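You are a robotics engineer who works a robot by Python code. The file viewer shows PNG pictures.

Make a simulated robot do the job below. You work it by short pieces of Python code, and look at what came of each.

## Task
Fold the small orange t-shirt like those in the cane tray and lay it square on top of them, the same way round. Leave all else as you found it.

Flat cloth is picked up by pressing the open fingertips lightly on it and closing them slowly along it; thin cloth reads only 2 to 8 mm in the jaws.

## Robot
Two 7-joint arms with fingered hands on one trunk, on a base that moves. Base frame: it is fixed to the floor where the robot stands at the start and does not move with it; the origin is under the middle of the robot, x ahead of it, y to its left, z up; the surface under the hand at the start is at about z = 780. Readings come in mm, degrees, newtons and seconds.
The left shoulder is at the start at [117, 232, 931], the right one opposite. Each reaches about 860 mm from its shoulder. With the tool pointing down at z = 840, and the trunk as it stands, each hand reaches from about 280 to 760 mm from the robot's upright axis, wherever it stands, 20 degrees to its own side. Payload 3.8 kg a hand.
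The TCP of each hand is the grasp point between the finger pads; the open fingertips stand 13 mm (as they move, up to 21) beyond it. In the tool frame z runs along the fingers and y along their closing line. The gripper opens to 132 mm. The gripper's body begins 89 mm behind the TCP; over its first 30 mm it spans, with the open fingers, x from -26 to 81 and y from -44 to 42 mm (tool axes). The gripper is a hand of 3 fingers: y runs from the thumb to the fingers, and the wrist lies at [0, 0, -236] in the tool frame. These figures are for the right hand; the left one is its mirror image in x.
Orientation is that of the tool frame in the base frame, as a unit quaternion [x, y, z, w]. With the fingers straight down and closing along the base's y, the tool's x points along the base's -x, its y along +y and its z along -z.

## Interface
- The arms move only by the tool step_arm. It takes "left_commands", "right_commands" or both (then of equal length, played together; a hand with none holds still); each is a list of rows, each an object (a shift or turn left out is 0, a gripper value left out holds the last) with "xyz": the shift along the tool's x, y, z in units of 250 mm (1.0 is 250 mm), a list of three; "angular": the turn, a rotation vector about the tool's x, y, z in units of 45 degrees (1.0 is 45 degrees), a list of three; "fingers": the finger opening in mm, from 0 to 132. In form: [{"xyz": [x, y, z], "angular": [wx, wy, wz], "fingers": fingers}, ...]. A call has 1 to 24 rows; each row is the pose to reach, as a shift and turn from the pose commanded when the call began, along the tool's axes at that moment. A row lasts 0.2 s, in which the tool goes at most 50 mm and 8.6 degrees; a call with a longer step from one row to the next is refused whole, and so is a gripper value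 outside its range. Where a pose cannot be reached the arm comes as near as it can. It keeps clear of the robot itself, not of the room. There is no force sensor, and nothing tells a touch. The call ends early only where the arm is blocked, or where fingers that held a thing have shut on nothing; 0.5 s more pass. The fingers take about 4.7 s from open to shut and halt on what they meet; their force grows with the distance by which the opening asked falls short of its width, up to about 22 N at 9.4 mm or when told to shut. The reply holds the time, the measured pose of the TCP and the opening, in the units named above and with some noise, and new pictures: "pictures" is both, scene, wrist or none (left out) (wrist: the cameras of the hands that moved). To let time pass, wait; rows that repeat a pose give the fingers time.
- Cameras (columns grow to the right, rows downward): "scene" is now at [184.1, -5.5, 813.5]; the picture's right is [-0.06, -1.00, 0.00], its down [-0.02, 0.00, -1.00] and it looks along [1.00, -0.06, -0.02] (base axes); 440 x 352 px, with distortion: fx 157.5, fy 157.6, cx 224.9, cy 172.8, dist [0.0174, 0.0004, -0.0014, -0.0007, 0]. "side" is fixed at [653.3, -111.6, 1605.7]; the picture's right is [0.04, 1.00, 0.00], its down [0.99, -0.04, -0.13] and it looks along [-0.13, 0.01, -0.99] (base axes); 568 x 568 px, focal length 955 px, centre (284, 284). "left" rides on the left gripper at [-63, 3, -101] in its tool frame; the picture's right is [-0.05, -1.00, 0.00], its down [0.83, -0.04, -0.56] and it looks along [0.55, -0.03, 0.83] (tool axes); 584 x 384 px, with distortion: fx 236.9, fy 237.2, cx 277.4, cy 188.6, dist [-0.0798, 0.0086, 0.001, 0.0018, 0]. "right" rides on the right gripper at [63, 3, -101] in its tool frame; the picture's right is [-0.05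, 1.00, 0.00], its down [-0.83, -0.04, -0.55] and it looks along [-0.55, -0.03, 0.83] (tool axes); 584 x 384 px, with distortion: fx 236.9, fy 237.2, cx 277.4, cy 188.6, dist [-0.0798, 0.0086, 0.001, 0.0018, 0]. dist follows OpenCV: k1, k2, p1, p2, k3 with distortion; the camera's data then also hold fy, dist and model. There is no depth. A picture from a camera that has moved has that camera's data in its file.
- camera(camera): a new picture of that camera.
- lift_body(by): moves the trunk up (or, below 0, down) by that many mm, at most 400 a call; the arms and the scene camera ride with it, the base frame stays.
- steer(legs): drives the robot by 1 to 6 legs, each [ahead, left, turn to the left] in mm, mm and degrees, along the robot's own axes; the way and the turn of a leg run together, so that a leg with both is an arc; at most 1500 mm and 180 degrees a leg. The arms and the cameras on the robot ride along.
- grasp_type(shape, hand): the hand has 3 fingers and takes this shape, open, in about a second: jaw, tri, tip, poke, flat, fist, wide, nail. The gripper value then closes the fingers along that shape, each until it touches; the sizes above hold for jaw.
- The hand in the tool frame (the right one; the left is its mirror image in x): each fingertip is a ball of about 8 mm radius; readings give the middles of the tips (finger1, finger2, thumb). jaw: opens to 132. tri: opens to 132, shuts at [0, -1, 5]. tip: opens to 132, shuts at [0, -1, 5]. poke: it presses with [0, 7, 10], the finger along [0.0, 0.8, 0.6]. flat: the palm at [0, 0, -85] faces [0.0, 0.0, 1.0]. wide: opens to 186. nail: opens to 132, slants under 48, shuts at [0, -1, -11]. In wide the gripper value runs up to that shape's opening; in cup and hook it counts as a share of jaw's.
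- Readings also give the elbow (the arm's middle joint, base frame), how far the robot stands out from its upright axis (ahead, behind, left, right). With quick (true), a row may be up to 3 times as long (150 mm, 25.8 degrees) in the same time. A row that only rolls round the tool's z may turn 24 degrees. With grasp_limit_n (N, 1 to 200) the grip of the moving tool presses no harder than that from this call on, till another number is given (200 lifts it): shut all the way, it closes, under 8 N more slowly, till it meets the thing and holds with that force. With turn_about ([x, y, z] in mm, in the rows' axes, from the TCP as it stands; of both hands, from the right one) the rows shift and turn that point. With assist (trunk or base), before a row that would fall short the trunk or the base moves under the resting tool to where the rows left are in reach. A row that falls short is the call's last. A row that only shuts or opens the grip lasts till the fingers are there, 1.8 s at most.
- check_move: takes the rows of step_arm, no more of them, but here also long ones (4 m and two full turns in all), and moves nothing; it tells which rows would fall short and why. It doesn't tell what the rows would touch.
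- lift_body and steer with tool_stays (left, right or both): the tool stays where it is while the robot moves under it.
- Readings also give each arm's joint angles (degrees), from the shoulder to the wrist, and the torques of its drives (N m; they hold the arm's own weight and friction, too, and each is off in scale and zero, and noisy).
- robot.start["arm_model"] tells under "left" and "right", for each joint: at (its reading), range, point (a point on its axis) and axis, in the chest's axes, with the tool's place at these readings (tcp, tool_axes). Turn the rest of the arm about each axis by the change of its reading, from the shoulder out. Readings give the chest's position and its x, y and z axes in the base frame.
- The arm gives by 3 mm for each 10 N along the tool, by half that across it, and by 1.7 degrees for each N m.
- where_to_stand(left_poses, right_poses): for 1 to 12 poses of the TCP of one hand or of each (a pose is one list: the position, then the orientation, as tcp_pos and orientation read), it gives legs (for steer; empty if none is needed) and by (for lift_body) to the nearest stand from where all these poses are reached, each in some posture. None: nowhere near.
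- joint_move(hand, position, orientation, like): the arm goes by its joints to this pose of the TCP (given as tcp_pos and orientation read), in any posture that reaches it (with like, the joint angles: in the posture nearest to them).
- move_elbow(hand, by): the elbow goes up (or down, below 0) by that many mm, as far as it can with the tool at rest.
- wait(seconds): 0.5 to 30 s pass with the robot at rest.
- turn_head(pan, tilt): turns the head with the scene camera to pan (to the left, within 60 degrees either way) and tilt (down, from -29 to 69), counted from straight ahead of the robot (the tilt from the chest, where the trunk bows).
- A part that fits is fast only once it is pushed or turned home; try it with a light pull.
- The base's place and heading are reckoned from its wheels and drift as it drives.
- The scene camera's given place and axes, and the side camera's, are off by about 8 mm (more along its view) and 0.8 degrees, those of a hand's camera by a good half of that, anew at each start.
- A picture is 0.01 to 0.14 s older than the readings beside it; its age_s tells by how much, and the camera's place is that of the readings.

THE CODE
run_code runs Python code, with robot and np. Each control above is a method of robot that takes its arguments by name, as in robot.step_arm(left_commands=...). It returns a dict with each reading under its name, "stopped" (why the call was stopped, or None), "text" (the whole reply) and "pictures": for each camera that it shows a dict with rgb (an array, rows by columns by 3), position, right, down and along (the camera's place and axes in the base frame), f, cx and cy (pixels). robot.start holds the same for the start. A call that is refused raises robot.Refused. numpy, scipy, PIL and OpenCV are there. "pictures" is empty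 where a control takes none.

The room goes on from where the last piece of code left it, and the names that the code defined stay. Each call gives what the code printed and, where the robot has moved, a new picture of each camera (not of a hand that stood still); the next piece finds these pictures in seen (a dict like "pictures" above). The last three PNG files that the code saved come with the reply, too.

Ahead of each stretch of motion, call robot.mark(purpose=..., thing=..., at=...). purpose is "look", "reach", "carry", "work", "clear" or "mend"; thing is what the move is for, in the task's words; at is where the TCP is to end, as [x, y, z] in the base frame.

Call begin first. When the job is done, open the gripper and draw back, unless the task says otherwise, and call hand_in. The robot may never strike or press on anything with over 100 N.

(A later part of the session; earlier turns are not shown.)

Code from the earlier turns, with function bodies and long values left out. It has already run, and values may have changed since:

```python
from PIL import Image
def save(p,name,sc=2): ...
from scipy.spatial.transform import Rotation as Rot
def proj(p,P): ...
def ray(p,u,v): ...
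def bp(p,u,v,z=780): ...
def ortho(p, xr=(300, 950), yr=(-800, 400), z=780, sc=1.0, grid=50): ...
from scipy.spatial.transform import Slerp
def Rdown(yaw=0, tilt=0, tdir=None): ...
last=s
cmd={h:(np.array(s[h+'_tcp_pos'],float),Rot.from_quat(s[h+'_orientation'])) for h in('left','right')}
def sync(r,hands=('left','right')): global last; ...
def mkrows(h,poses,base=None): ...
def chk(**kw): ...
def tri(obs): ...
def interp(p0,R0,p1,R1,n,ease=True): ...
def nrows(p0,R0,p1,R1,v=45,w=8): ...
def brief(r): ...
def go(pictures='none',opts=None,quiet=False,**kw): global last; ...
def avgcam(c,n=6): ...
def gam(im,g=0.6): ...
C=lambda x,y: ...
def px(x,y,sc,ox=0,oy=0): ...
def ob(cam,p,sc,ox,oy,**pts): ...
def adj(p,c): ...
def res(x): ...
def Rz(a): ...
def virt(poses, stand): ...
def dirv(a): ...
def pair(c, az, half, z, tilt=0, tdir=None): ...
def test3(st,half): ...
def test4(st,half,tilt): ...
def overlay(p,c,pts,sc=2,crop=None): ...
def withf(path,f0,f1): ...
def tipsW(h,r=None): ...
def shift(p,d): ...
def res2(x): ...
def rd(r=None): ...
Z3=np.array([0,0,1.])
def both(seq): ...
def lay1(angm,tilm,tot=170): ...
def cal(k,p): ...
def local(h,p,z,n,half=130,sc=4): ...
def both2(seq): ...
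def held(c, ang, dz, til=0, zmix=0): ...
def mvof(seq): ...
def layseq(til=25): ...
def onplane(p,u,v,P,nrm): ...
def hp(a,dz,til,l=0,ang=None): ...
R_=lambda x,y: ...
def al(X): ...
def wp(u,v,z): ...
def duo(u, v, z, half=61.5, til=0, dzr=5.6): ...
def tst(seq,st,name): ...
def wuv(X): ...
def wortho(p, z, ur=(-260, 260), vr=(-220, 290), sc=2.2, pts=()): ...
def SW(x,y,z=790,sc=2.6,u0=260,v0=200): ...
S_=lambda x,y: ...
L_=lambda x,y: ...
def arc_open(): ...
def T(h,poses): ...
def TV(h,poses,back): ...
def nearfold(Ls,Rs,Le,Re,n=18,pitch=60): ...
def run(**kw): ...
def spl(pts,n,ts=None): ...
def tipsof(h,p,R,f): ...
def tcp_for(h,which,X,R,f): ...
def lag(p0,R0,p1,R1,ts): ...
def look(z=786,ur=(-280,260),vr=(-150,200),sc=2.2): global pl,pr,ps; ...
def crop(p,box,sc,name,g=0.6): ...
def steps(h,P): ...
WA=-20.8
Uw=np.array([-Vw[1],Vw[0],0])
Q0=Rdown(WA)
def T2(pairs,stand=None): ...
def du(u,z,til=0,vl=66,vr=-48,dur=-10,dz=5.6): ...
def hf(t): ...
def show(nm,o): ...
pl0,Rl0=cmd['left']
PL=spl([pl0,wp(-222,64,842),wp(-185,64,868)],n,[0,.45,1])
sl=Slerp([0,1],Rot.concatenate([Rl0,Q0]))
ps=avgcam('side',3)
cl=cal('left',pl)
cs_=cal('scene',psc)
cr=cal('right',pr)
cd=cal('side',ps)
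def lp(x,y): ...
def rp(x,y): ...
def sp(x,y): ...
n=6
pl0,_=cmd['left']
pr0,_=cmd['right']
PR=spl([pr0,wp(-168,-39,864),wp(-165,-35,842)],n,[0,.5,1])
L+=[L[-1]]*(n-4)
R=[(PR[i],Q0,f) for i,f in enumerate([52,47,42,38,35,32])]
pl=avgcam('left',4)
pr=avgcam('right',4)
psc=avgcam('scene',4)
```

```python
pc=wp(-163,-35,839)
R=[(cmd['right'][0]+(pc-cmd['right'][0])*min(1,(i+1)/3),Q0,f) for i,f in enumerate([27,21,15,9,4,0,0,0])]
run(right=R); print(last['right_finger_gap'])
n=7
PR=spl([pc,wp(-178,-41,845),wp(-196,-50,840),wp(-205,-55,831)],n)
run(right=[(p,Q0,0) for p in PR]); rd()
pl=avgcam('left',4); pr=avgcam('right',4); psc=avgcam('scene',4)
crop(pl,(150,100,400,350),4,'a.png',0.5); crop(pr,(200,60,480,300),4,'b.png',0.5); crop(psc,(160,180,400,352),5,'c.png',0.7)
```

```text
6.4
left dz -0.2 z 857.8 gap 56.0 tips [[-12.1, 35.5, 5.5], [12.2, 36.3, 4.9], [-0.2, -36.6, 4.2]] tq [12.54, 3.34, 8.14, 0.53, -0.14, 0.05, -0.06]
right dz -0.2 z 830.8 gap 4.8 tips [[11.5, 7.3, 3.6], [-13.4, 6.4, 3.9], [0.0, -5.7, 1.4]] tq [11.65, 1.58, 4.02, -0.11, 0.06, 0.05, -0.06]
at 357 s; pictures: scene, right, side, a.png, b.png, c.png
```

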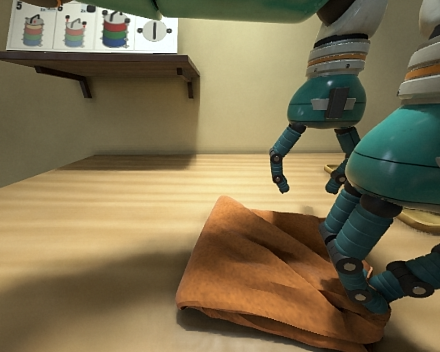

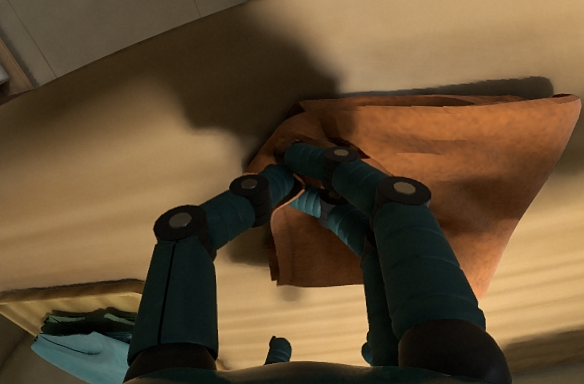

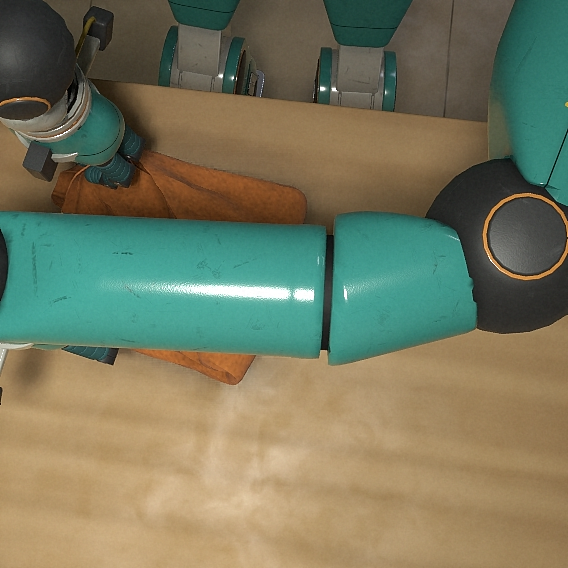

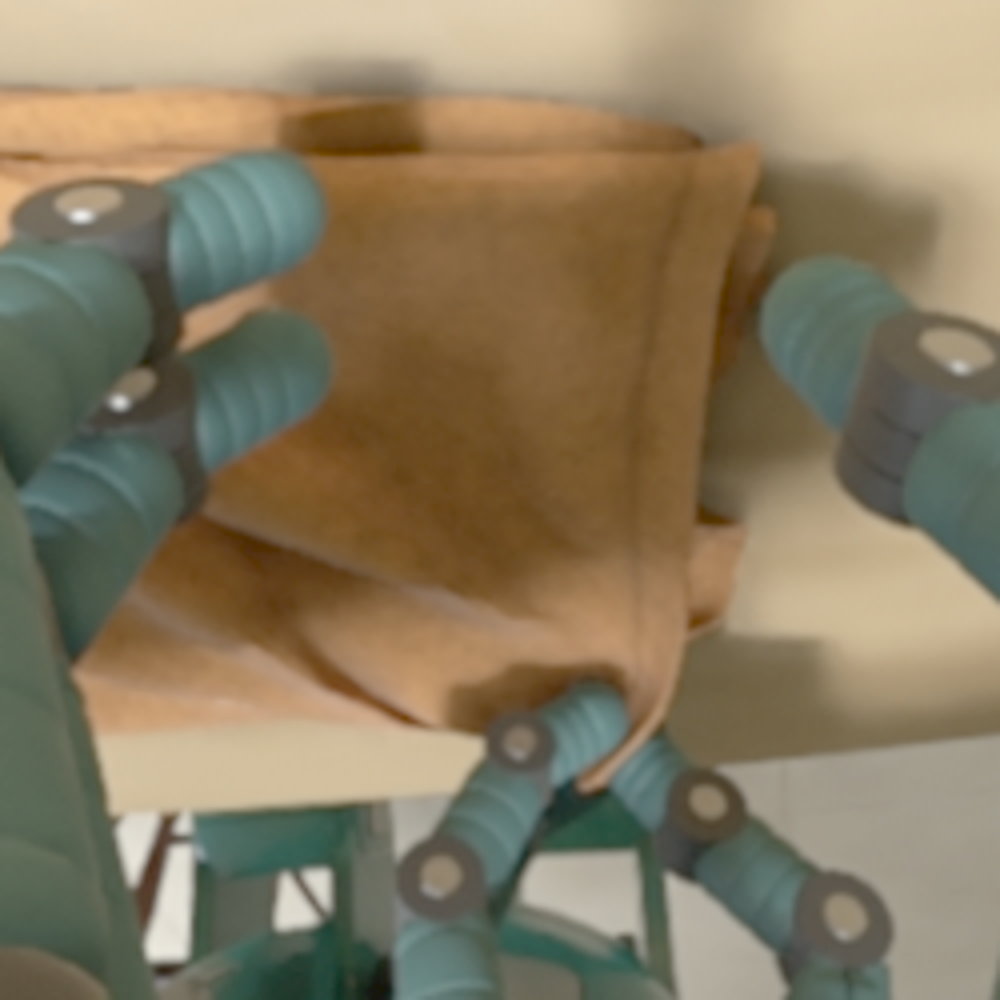

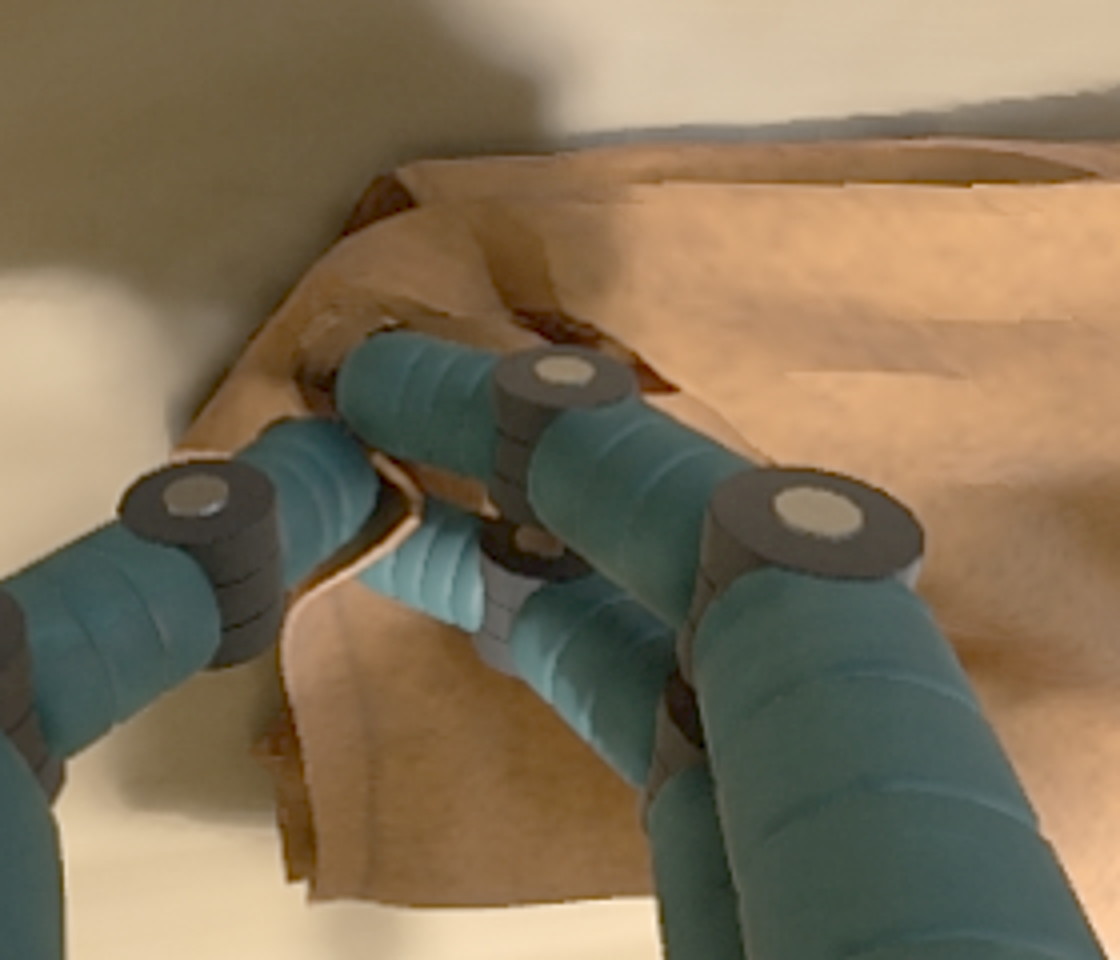

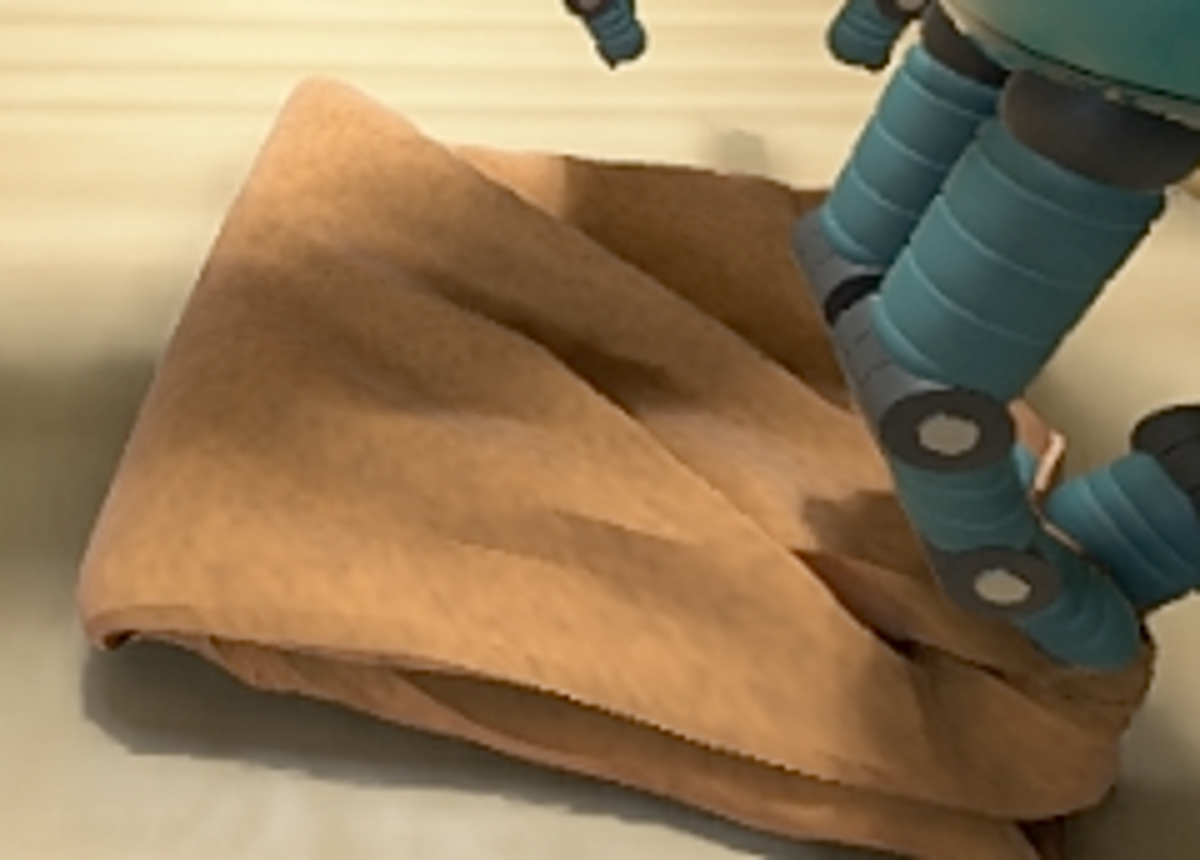

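```python
p0=cmd['right'][0]
pe=wp(-197,-52,820)
R=[(p,Q0,0) for p,_ in interp(p0,Q0,pe,Q0,3)]
R+=[(pe+Z3*dz,Q0,f) for dz,f in [(0,10),(0,17),(1,24),(5,31),(14,38),(26,45),(36,51),(41,55)]]
run(right=R); rd()
def look2(z=806):
    global pl,pr,psc,ps,cl,cs_,cr,cd
    pl=avgcam('left',5); pr=avgcam('right',5); psc=avgcam('scene',5); ps=avgcam('side',3)
    cl=cal('left',pl); cs_=cal('scene',psc); cr=cal('right',pr); cd=cal('side',ps)
    Image.fromarray(wortho(cr,z,ur=(-260,20),vr=(-110,120),sc=3.5,pts=list(tipsW('right')))).save('a.png')
    Image.fromarray(wortho(cl,z,ur=(-260,20),vr=(-110,120),sc=3.5,pts=list(tipsW('left')))).save('b.png')
    crop(psc,(160,180,400,352),5,'c.png',0.7)
look2()
```

```text
left dz -0.2 z 857.8 gap 56.0 tips [[-12.1, 35.5, 5.5], [12.2, 36.3, 4.9], [-0.2, -36.6, 4.2]] tq [12.41, 3.1, 8.16, 0.6, -0.25, 0.0, -0.06]
right dz 0.6 z 861.6 gap 54.0 tips [[12.5, 35.7, 5.0], [-11.5, 35.0, 4.8], [0.0, -36.2, 3.8]] tq [12.03, 2.01, 4.31, -0.51, 0.06, 0.02, -0.07]
at 360 s; pictures: scene, right, side, a.png, b.png, c.png
```

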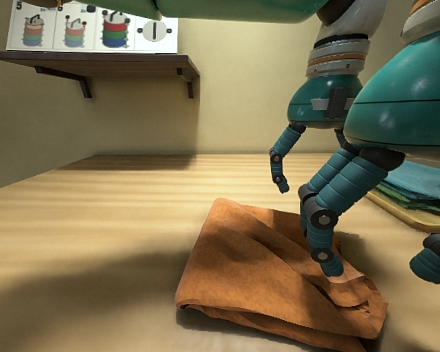

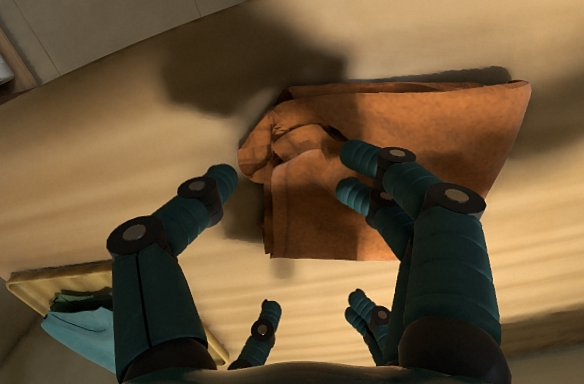

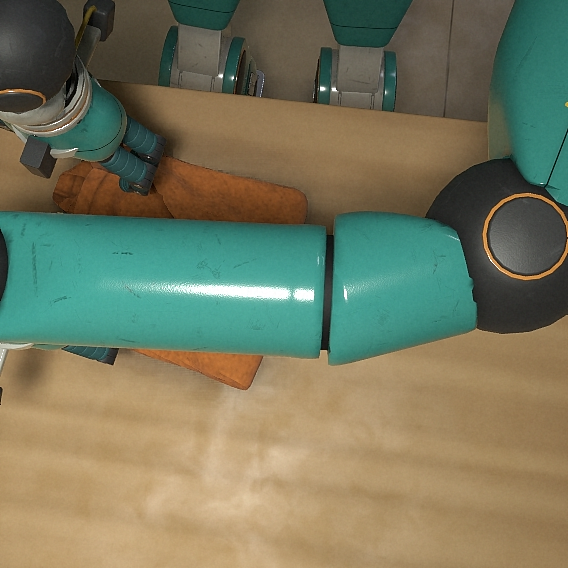

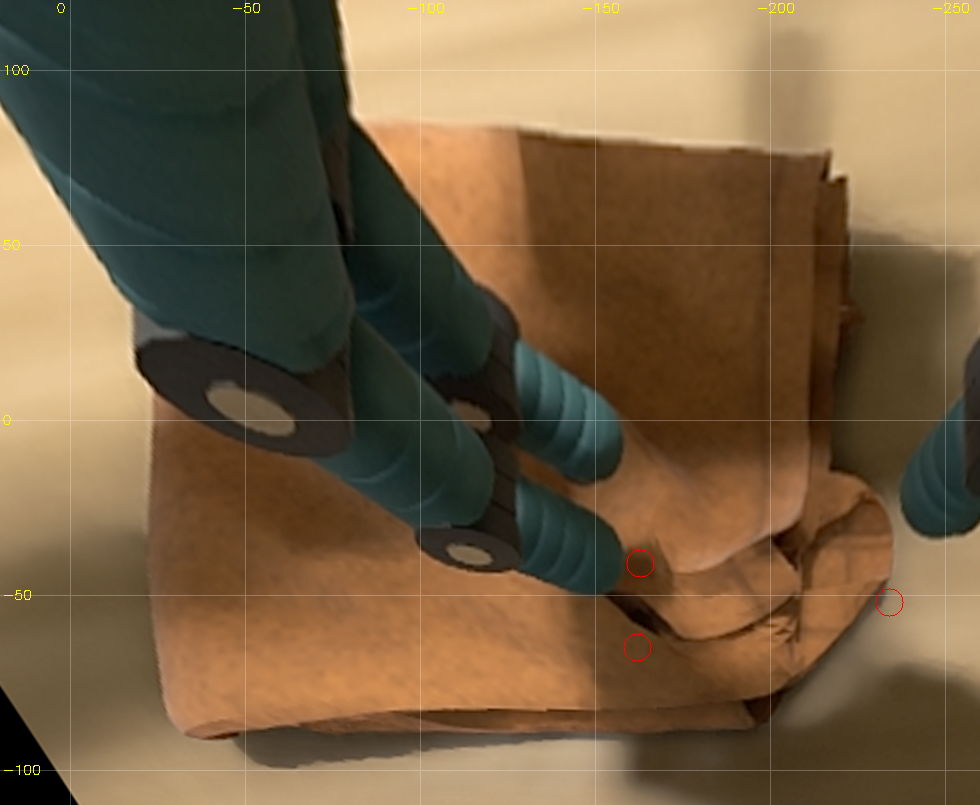

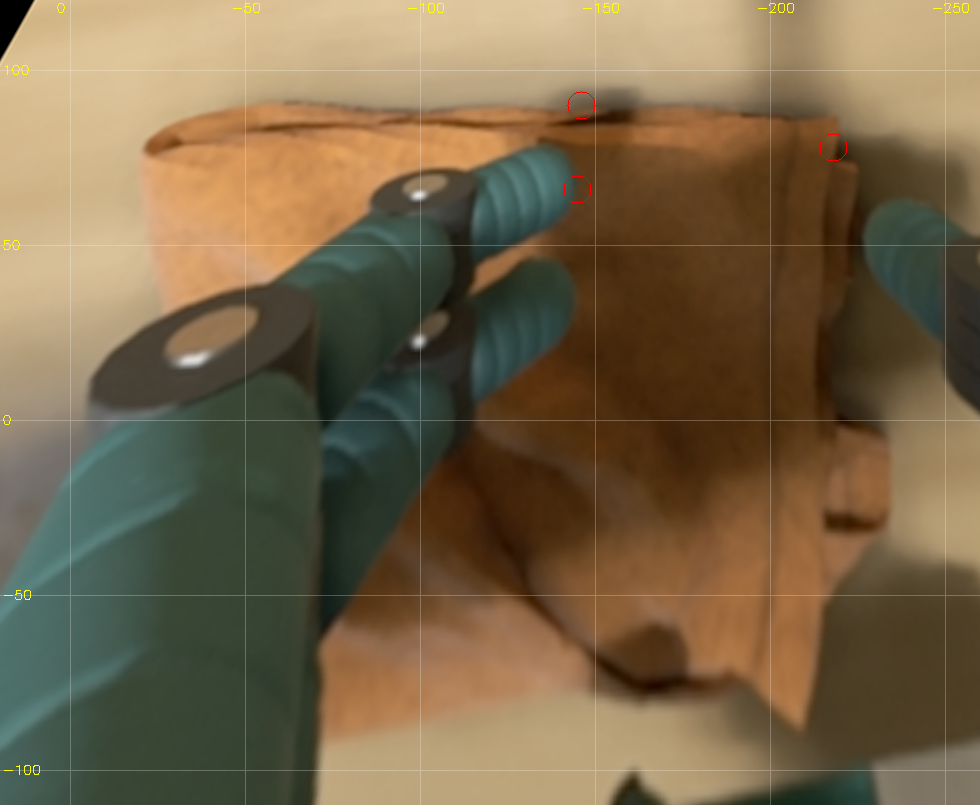

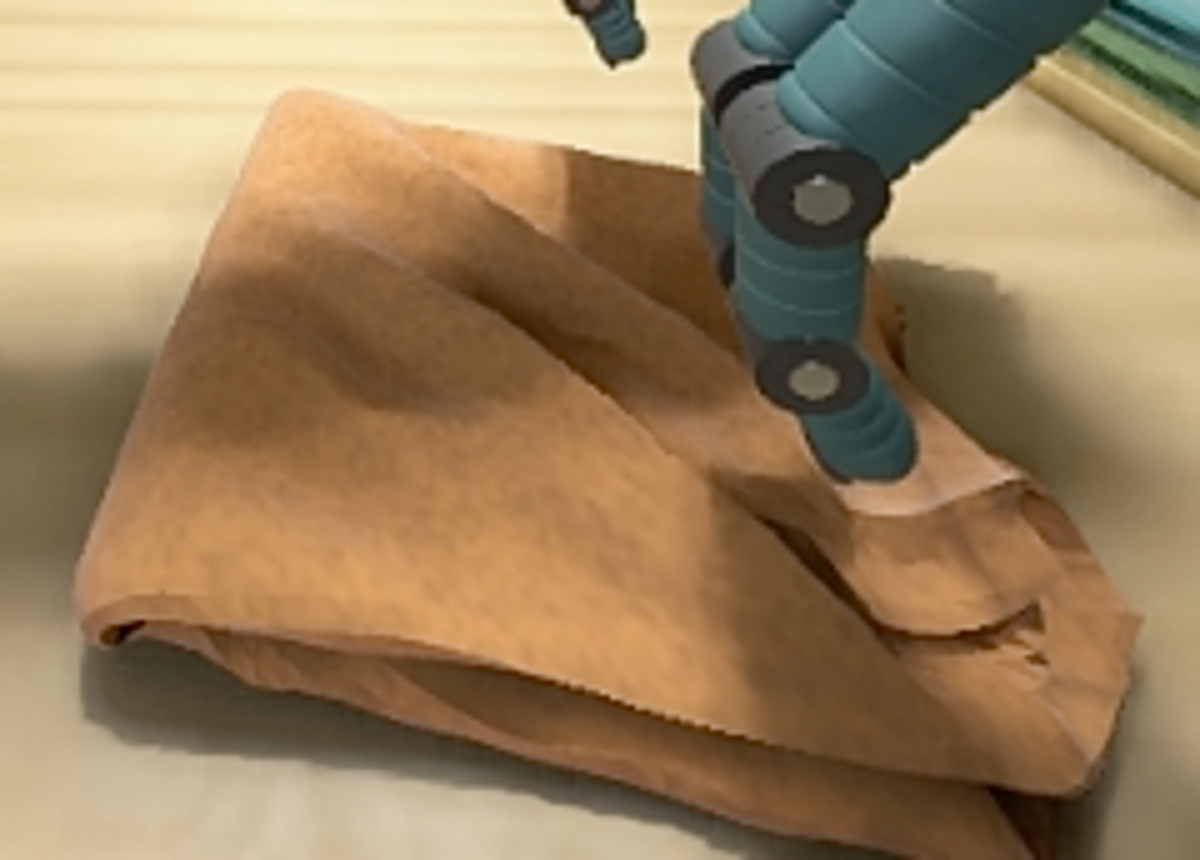

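```python
pl=avgcam('left',10); pr=avgcam('right',10); cl=cal('left',pl); cr=cal('right',pr)
crop(pl,(220,170,380,330),6,'a.png',0.45); crop(pr,(220,70,380,230),6,'b.png',0.45)
```

```text
at 360 s; pictures: a.png, b.png
```

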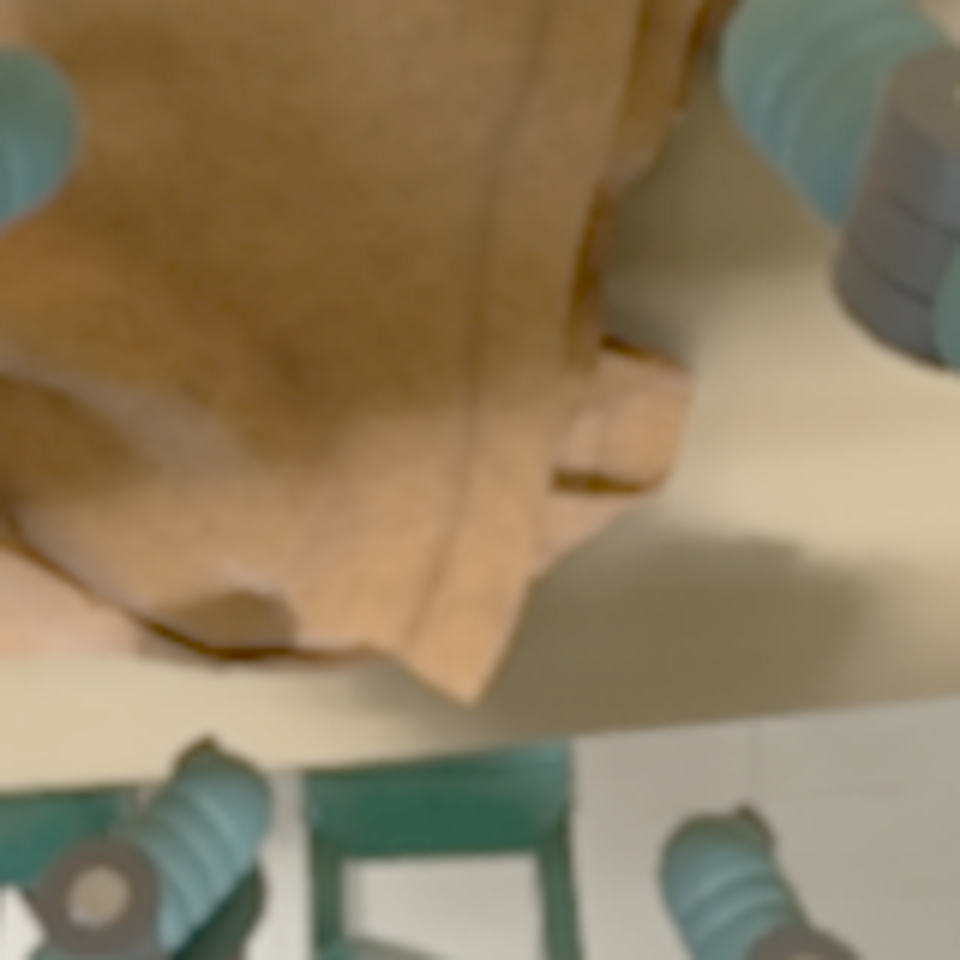

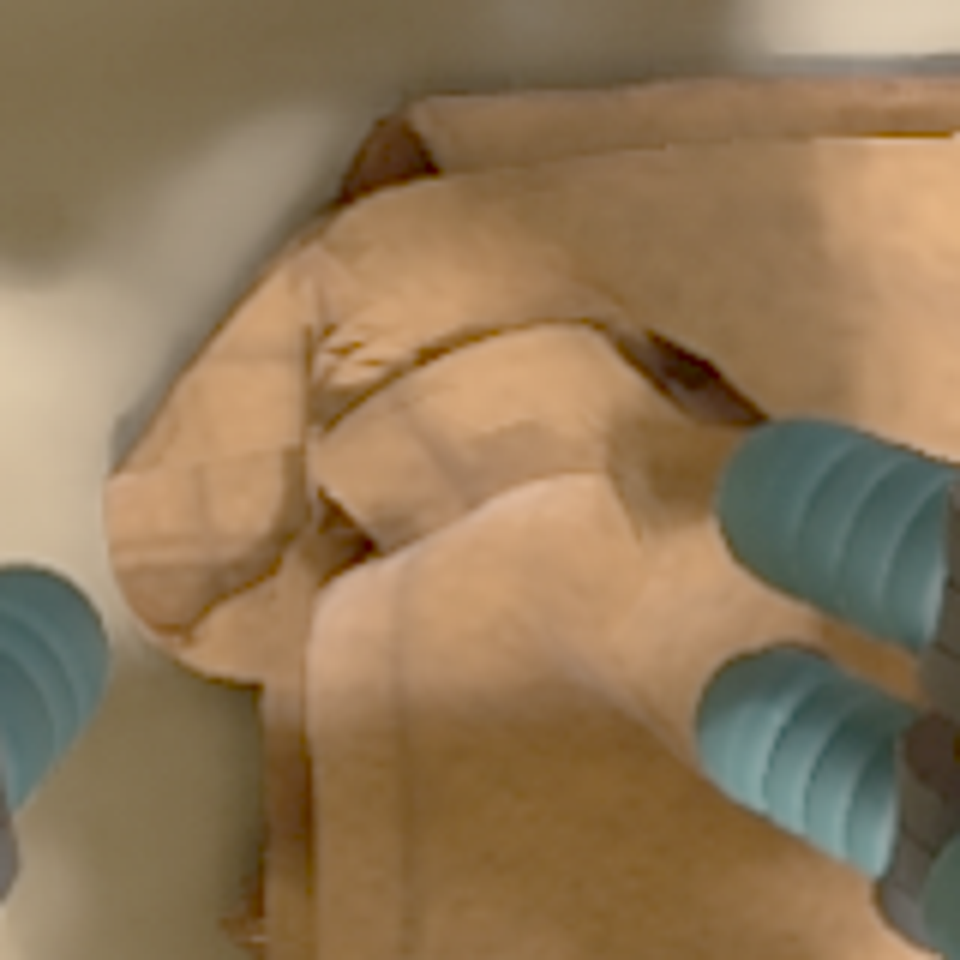

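```python
def lp(x,y): return 220+x/6,170+y/6
def rp(x,y): return 220+x/6,70+y/6
show('lobe tip',[(cl,*lp(472,705)),(cr,*rp(330,590))])
show('lobe tip sc',[(cr,*rp(330,590)),(cs_,*sp(1025,480))])
show('lobe mid',[(cl,*lp(250,595)),(cr,*rp(600,478))])
show('flap tip',[(cl,*lp(660,490)),(cr,*rp(108,475))])
show('flap tip sc',[(cr,*rp(108,475)),(cs_,*sp(1142,615))])
show('flap corner',[(cl,*lp(692,378)),(cr,*rp(180,660))])
show('lower lobe',[(cr,*rp(320,245)),(cs_,*sp(1088,770))])
show('pleat low',[(cr,*rp(590,322)),(cs_,*sp(885,632))])
show('near shoulder',[(cr,*rp(400,112)),(cs_,*sp(1060,880))])
```

```text
lobe tip [-204.  -45.  836.] [[1.4, 0.1], [1.9, -0.3]]
lobe tip sc [-207.  -44.  829.] [[-1.7, -3.7], [-2.3, -3.3]]
lobe mid [-172.  -48.  816.] [[2.6, -0.3], [3.6, -0.2]]
flap tip [-236.  -41.  797.] [[-0.8, -0.1], [-1.0, 0.2]]
flap tip sc [-236.  -42.  796.] [[-1.0, -1.6], [-1.6, -1.9]]
flap corner [-232.  -13.  799.] [[-4.3, -0.5], [-4.5, 1.3]]
lower lobe [-207.  -74.  801.] [[-1.7, -3.2], [-3.1, -4.1]]
pleat low [-177.  -68.  814.] [[-1.6, -3.4], [-2.1, -3.5]]
near shoulder [-197.  -87.  796.] [[-1.6, -3.0], [-3.0, -4.3]]
at 360 s; pictures: none, as the robot has not moved
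```

```python
robot.mark(purpose='reach',thing='orange t-shirt, the open end of the fold',at=wp(-160,60,795).round().tolist())
n=8
pL=wp(-172,60,795); pR=wp(-167,-60,801.5)
PL=spl([cmd['left'][0],wp(-173,62,828),pL],n); PR=spl([cmd['right'][0],wp(-170,-59,838),pR],n)
L=[(p,Q0,53) for p in PL]; R=[(p,Q0,53) for p in PR]
run(left=L,right=R); rd(); look(800,(-270,130),(-140,140),2.8)
psc=avgcam('scene',6); crop(psc,(160,180,440,352),4,'a.png',0.7)
```

```text
left dz 2.6 z 797.6 gap 53.5 tips [[-11.5, 35.4, 4.7], [12.0, 34.0, 4.7], [0.1, -36.7, 3.6]] tq [10.42, 1.56, 5.78, 0.69, -0.15, -0.21, -0.04]
right dz 2.6 z 804.1 gap 53.5 tips [[12.5, 34.5, 5.2], [-11.6, 34.6, 4.6], [0.0, -36.2, 3.8]] tq [10.51, 2.0, 2.98, 0.64, 0.12, -0.06, 0.01]
[array([-136.,   72.,  793.]), array([-138.,   49.,  793.]), array([-208.,   61.,  794.])] [array([-132.,  -73.,  799.]), array([-132.,  -49.,  800.]), array([-203.,  -60.,  800.])]
at 366 s; pictures: scene, right, left, side, b.png, c.png, a.png
```

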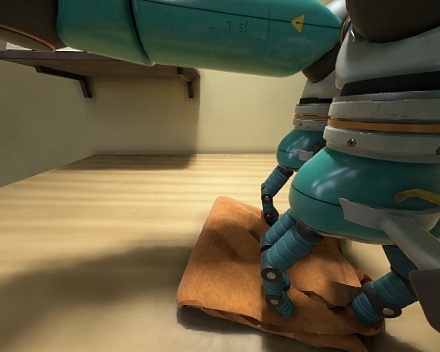

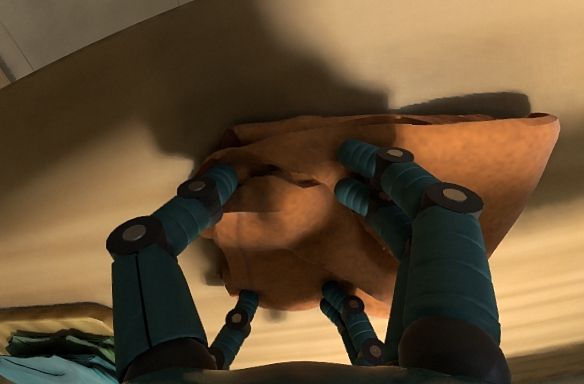

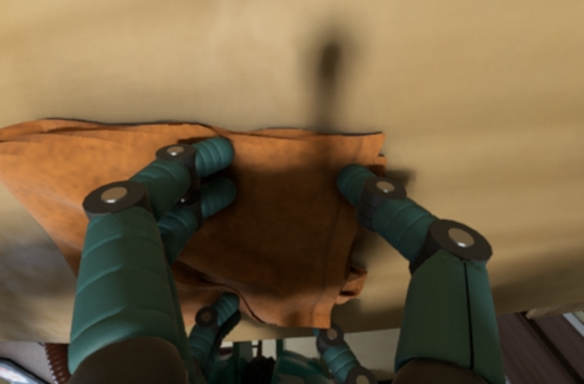

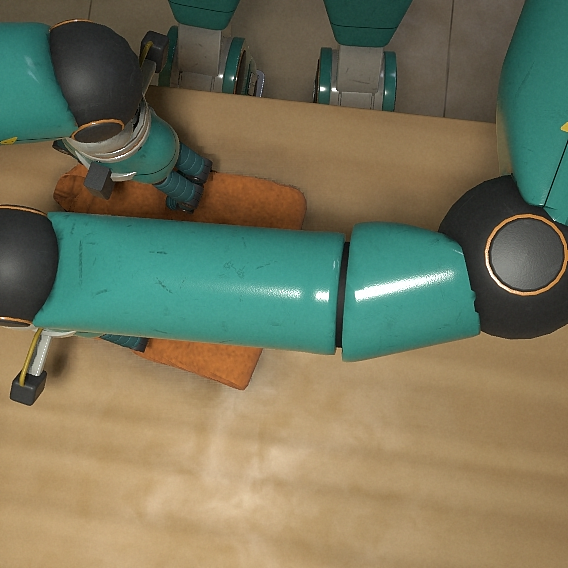

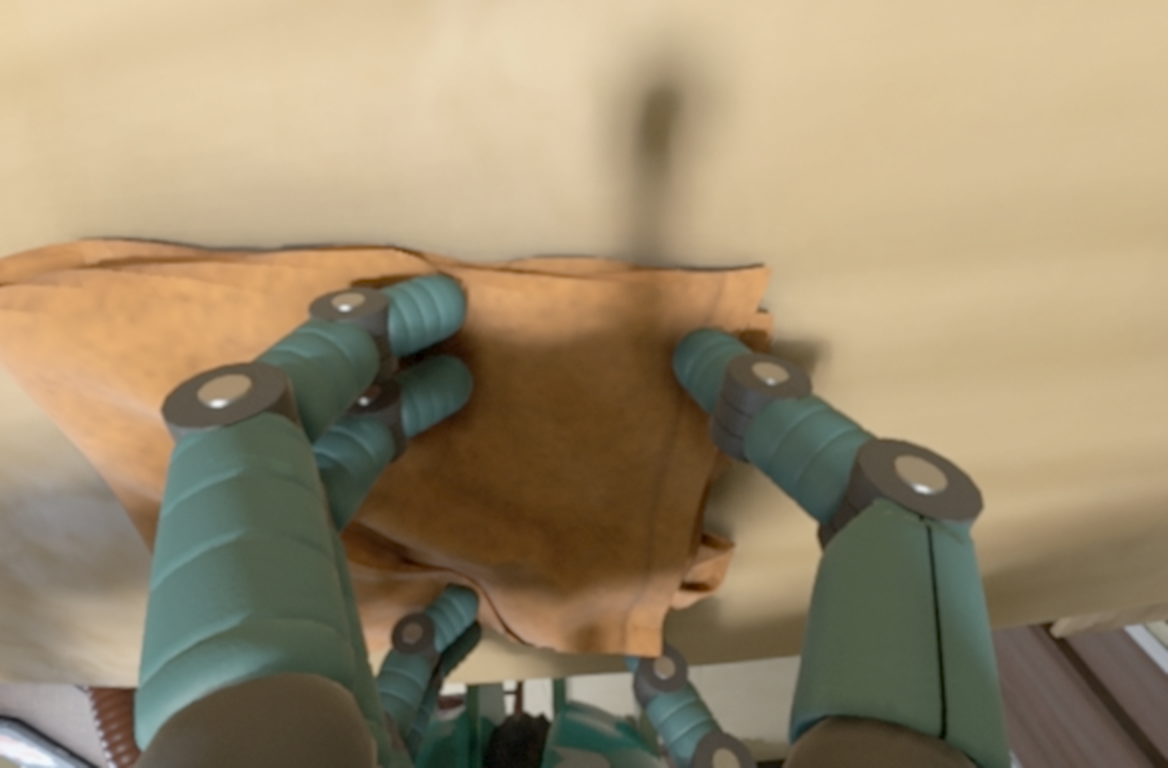

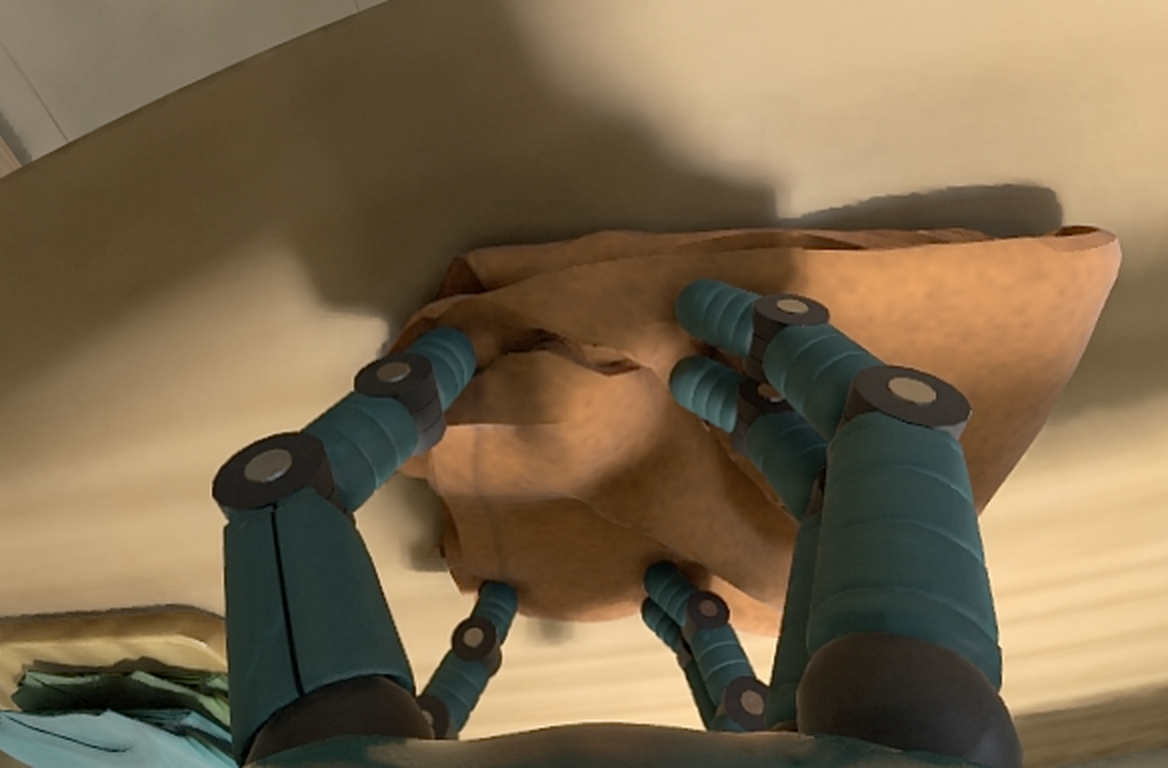

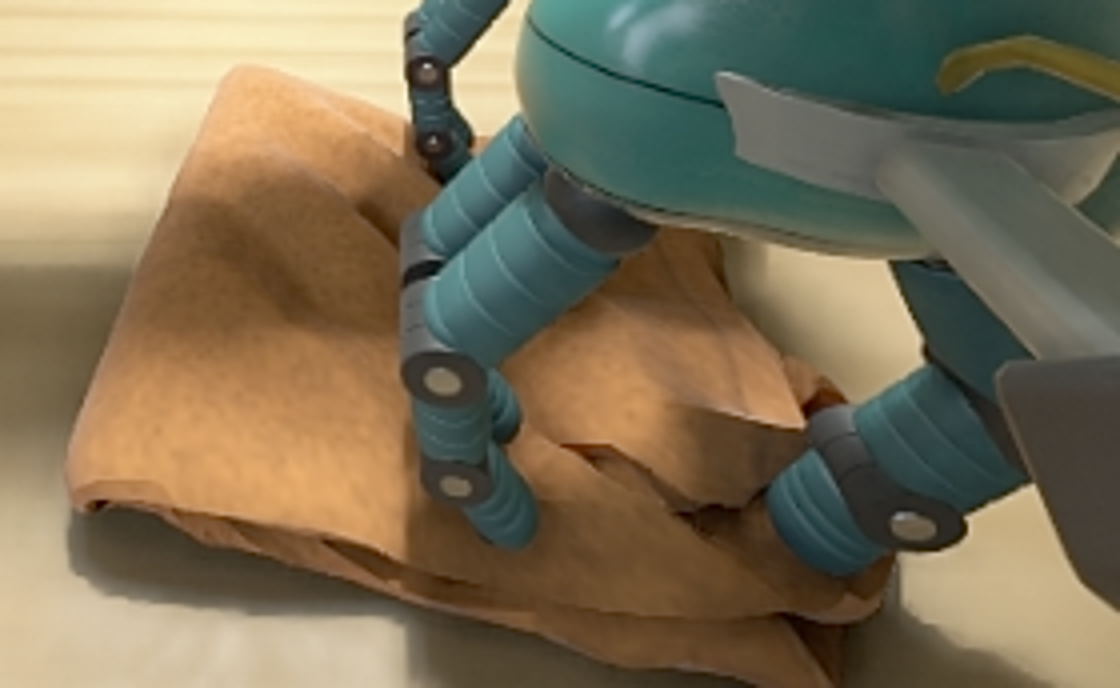

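```python
pL=wp(-172,60,795.5); pR=wp(-167,-60,802)
L=[];R=[];n=13
for i in range(1,n+1):
    f=53*(1-i/n)
    L.append((pL+Uw*0.85*(53-max(f,14))/2,Q0,f)); R.append((pR+Uw*0.85*(53-max(f,16))/2,Q0,f))
L+=[L[-1]]*2; R+=[R[-1]]*2
run(left=L,right=R); rd(); look(800,(-270,130),(-140,140),2.8)
psc=avgcam('scene',6); crop(psc,(160,180,440,352),4,'a.png',0.7)
print(wuv(cmd['left'][0]),wuv(cmd['right'][0]))
```

```text
left dz 1.6 z 797.1 gap 14.0 tips [[-11.8, 11.2, 3.7], [12.2, 12.0, 3.7], [-0.3, -11.0, 2.8]] tq [11.27, 3.0, 6.41, 1.14, -0.19, 0.17, -0.02]
right dz 0.9 z 802.9 gap 10.1 tips [[12.3, 8.2, 3.3], [-12.4, 9.6, 4.0], [0.3, -8.5, 0.4]] tq [12.12, 3.03, 3.81, 0.33, -0.07, 0.08, 0.02]
[array([-145.,   72.,  793.]), array([-144.,   48.,  793.]), array([-167.,   61.,  794.])] [array([-144.,  -73.,  800.]), array([-143.,  -48.,  799.]), array([-161.,  -61.,  802.])]
[-155.   60.  796.] [-151.  -60.  802.]
at 370 s; pictures: scene, right, left, side, b.png, c.png, a.png
```

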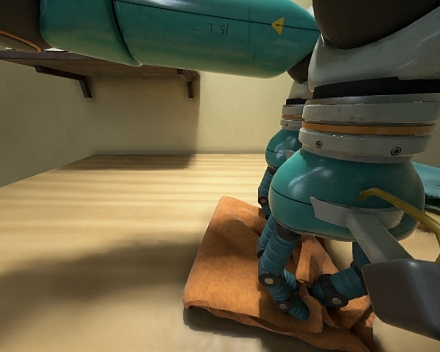

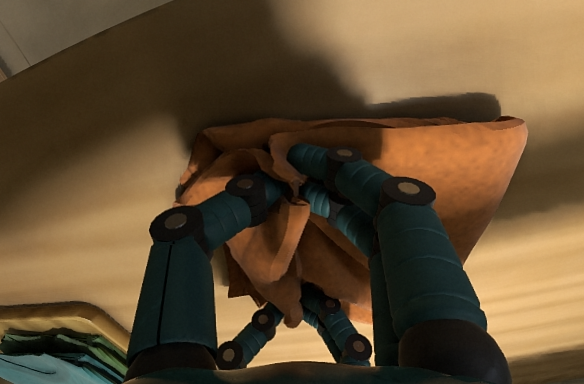

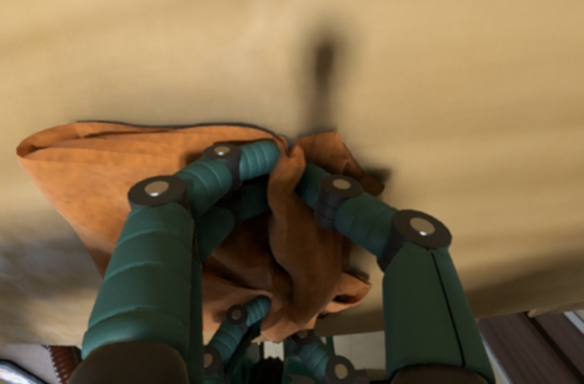

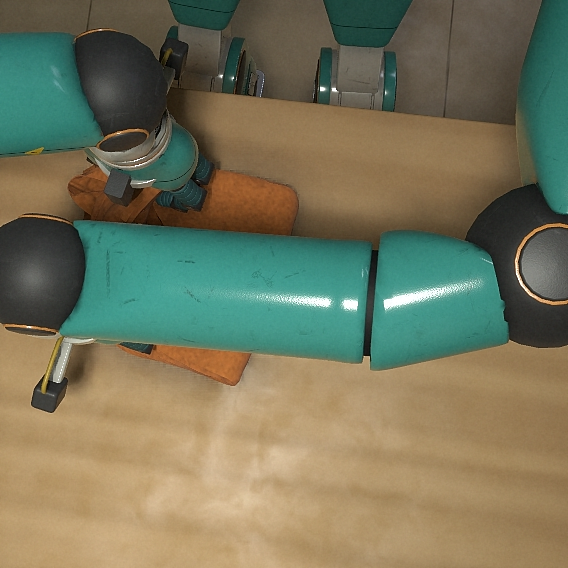

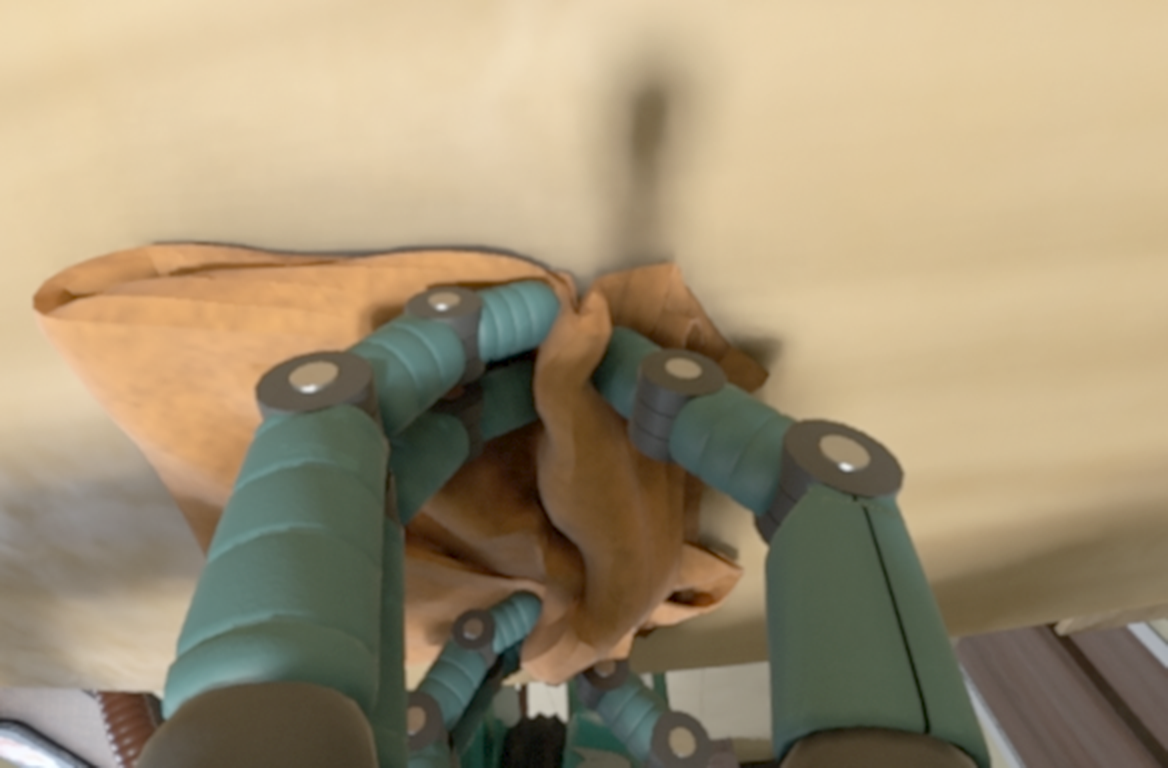

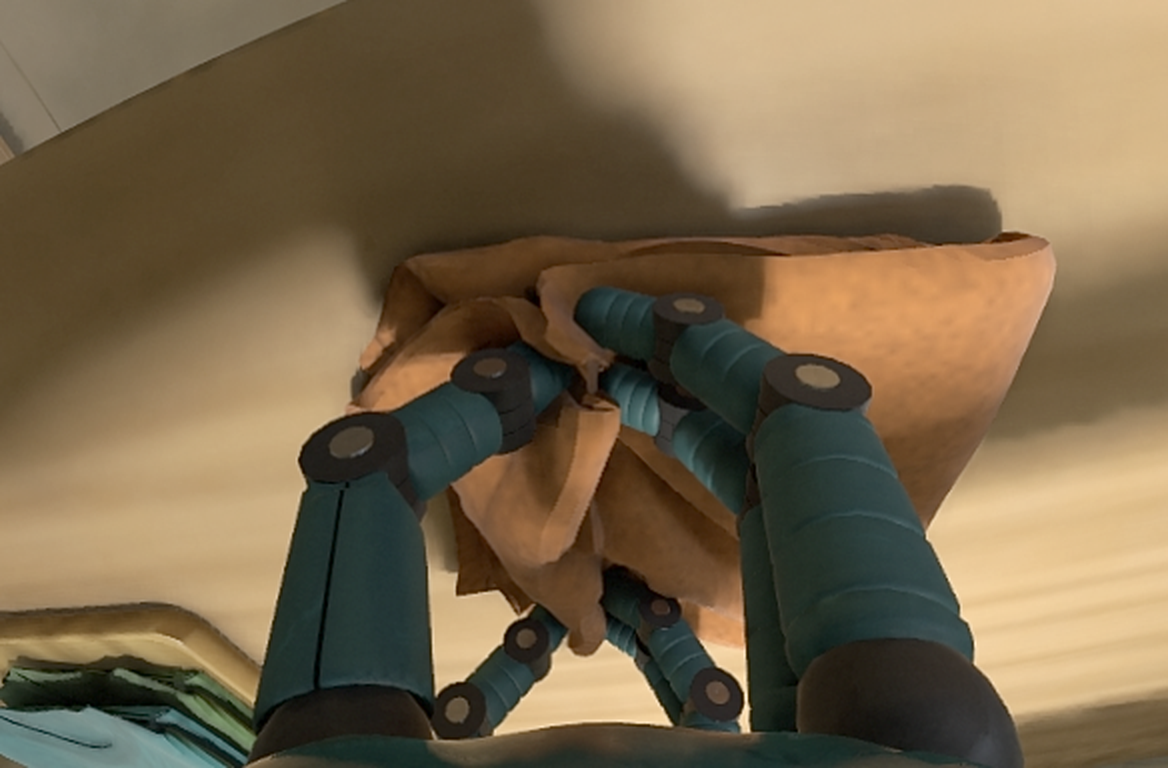

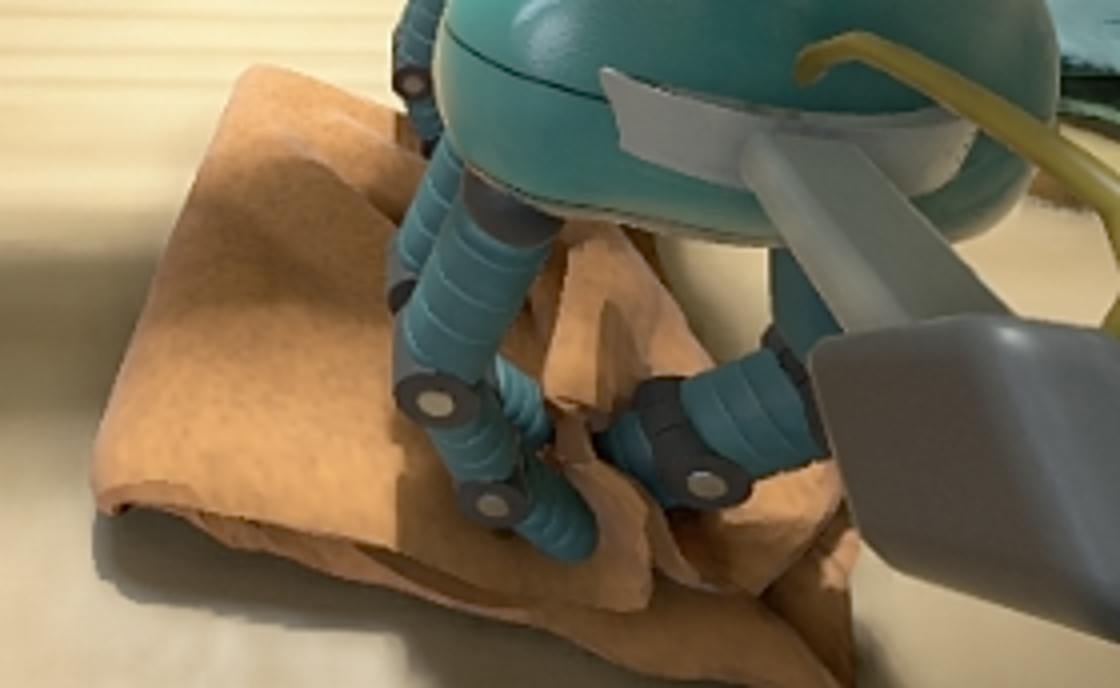

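```python
robot.mark(purpose='mend',thing='orange t-shirt, near shoulder corner missed by the pinch',at=wp(-166,-64,800).round().tolist())
p0=cmd['right'][0]
Qt=Rdown(WA,5,WA+90)
n=7
PR=spl([p0,wp(-153,-61,812),wp(-160,-63,822),wp(-168,-65,822)],n); sl=Slerp([0,1],Rot.concatenate([Q0,Qt]))
R=[(PR[i],sl((i+1)/n),f) for i,f in enumerate([14,21,28,36,44,52,58])]; R.append(R[-1])
run(right=R); rd()
pr=avgcam('right',6); psc=avgcam('scene',5); cr=cal('right',pr); cs_=cal('scene',psc)
Image.fromarray(wortho(cr,787,ur=(-250,-90),vr=(-110,20),sc=6,pts=list(tipsW('right')))).save('a.png')
crop(pr,(160,90,400,260),5,'b.png',0.45); crop(psc,(200,220,440,352),5,'c.png',0.6)
print([wuv(t) for t in tipsW('right')])
```

```text
left dz 1.5 z 797.0 gap 13.7 tips [[-11.8, 11.2, 3.7], [12.2, 12.0, 3.7], [-0.3, -11.0, 2.8]] tq [10.73, 2.79, 6.31, 1.04, -0.2, 0.27, -0.04]
right dz 0.4 z 822.4 gap 57.1 tips [[12.6, 36.6, 6.8], [-12.0, 37.0, 5.1], [0.3, -37.9, 5.3]] tq [12.68, 2.6, 4.41, 0.27, 0.06, 0.09, -0.07]
[array([-132.,  -78.,  819.]), array([-132.,  -54.,  821.]), array([-207.,  -66.,  814.])]
at 372 s; pictures: scene, right, side, a.png, b.png, c.png
```

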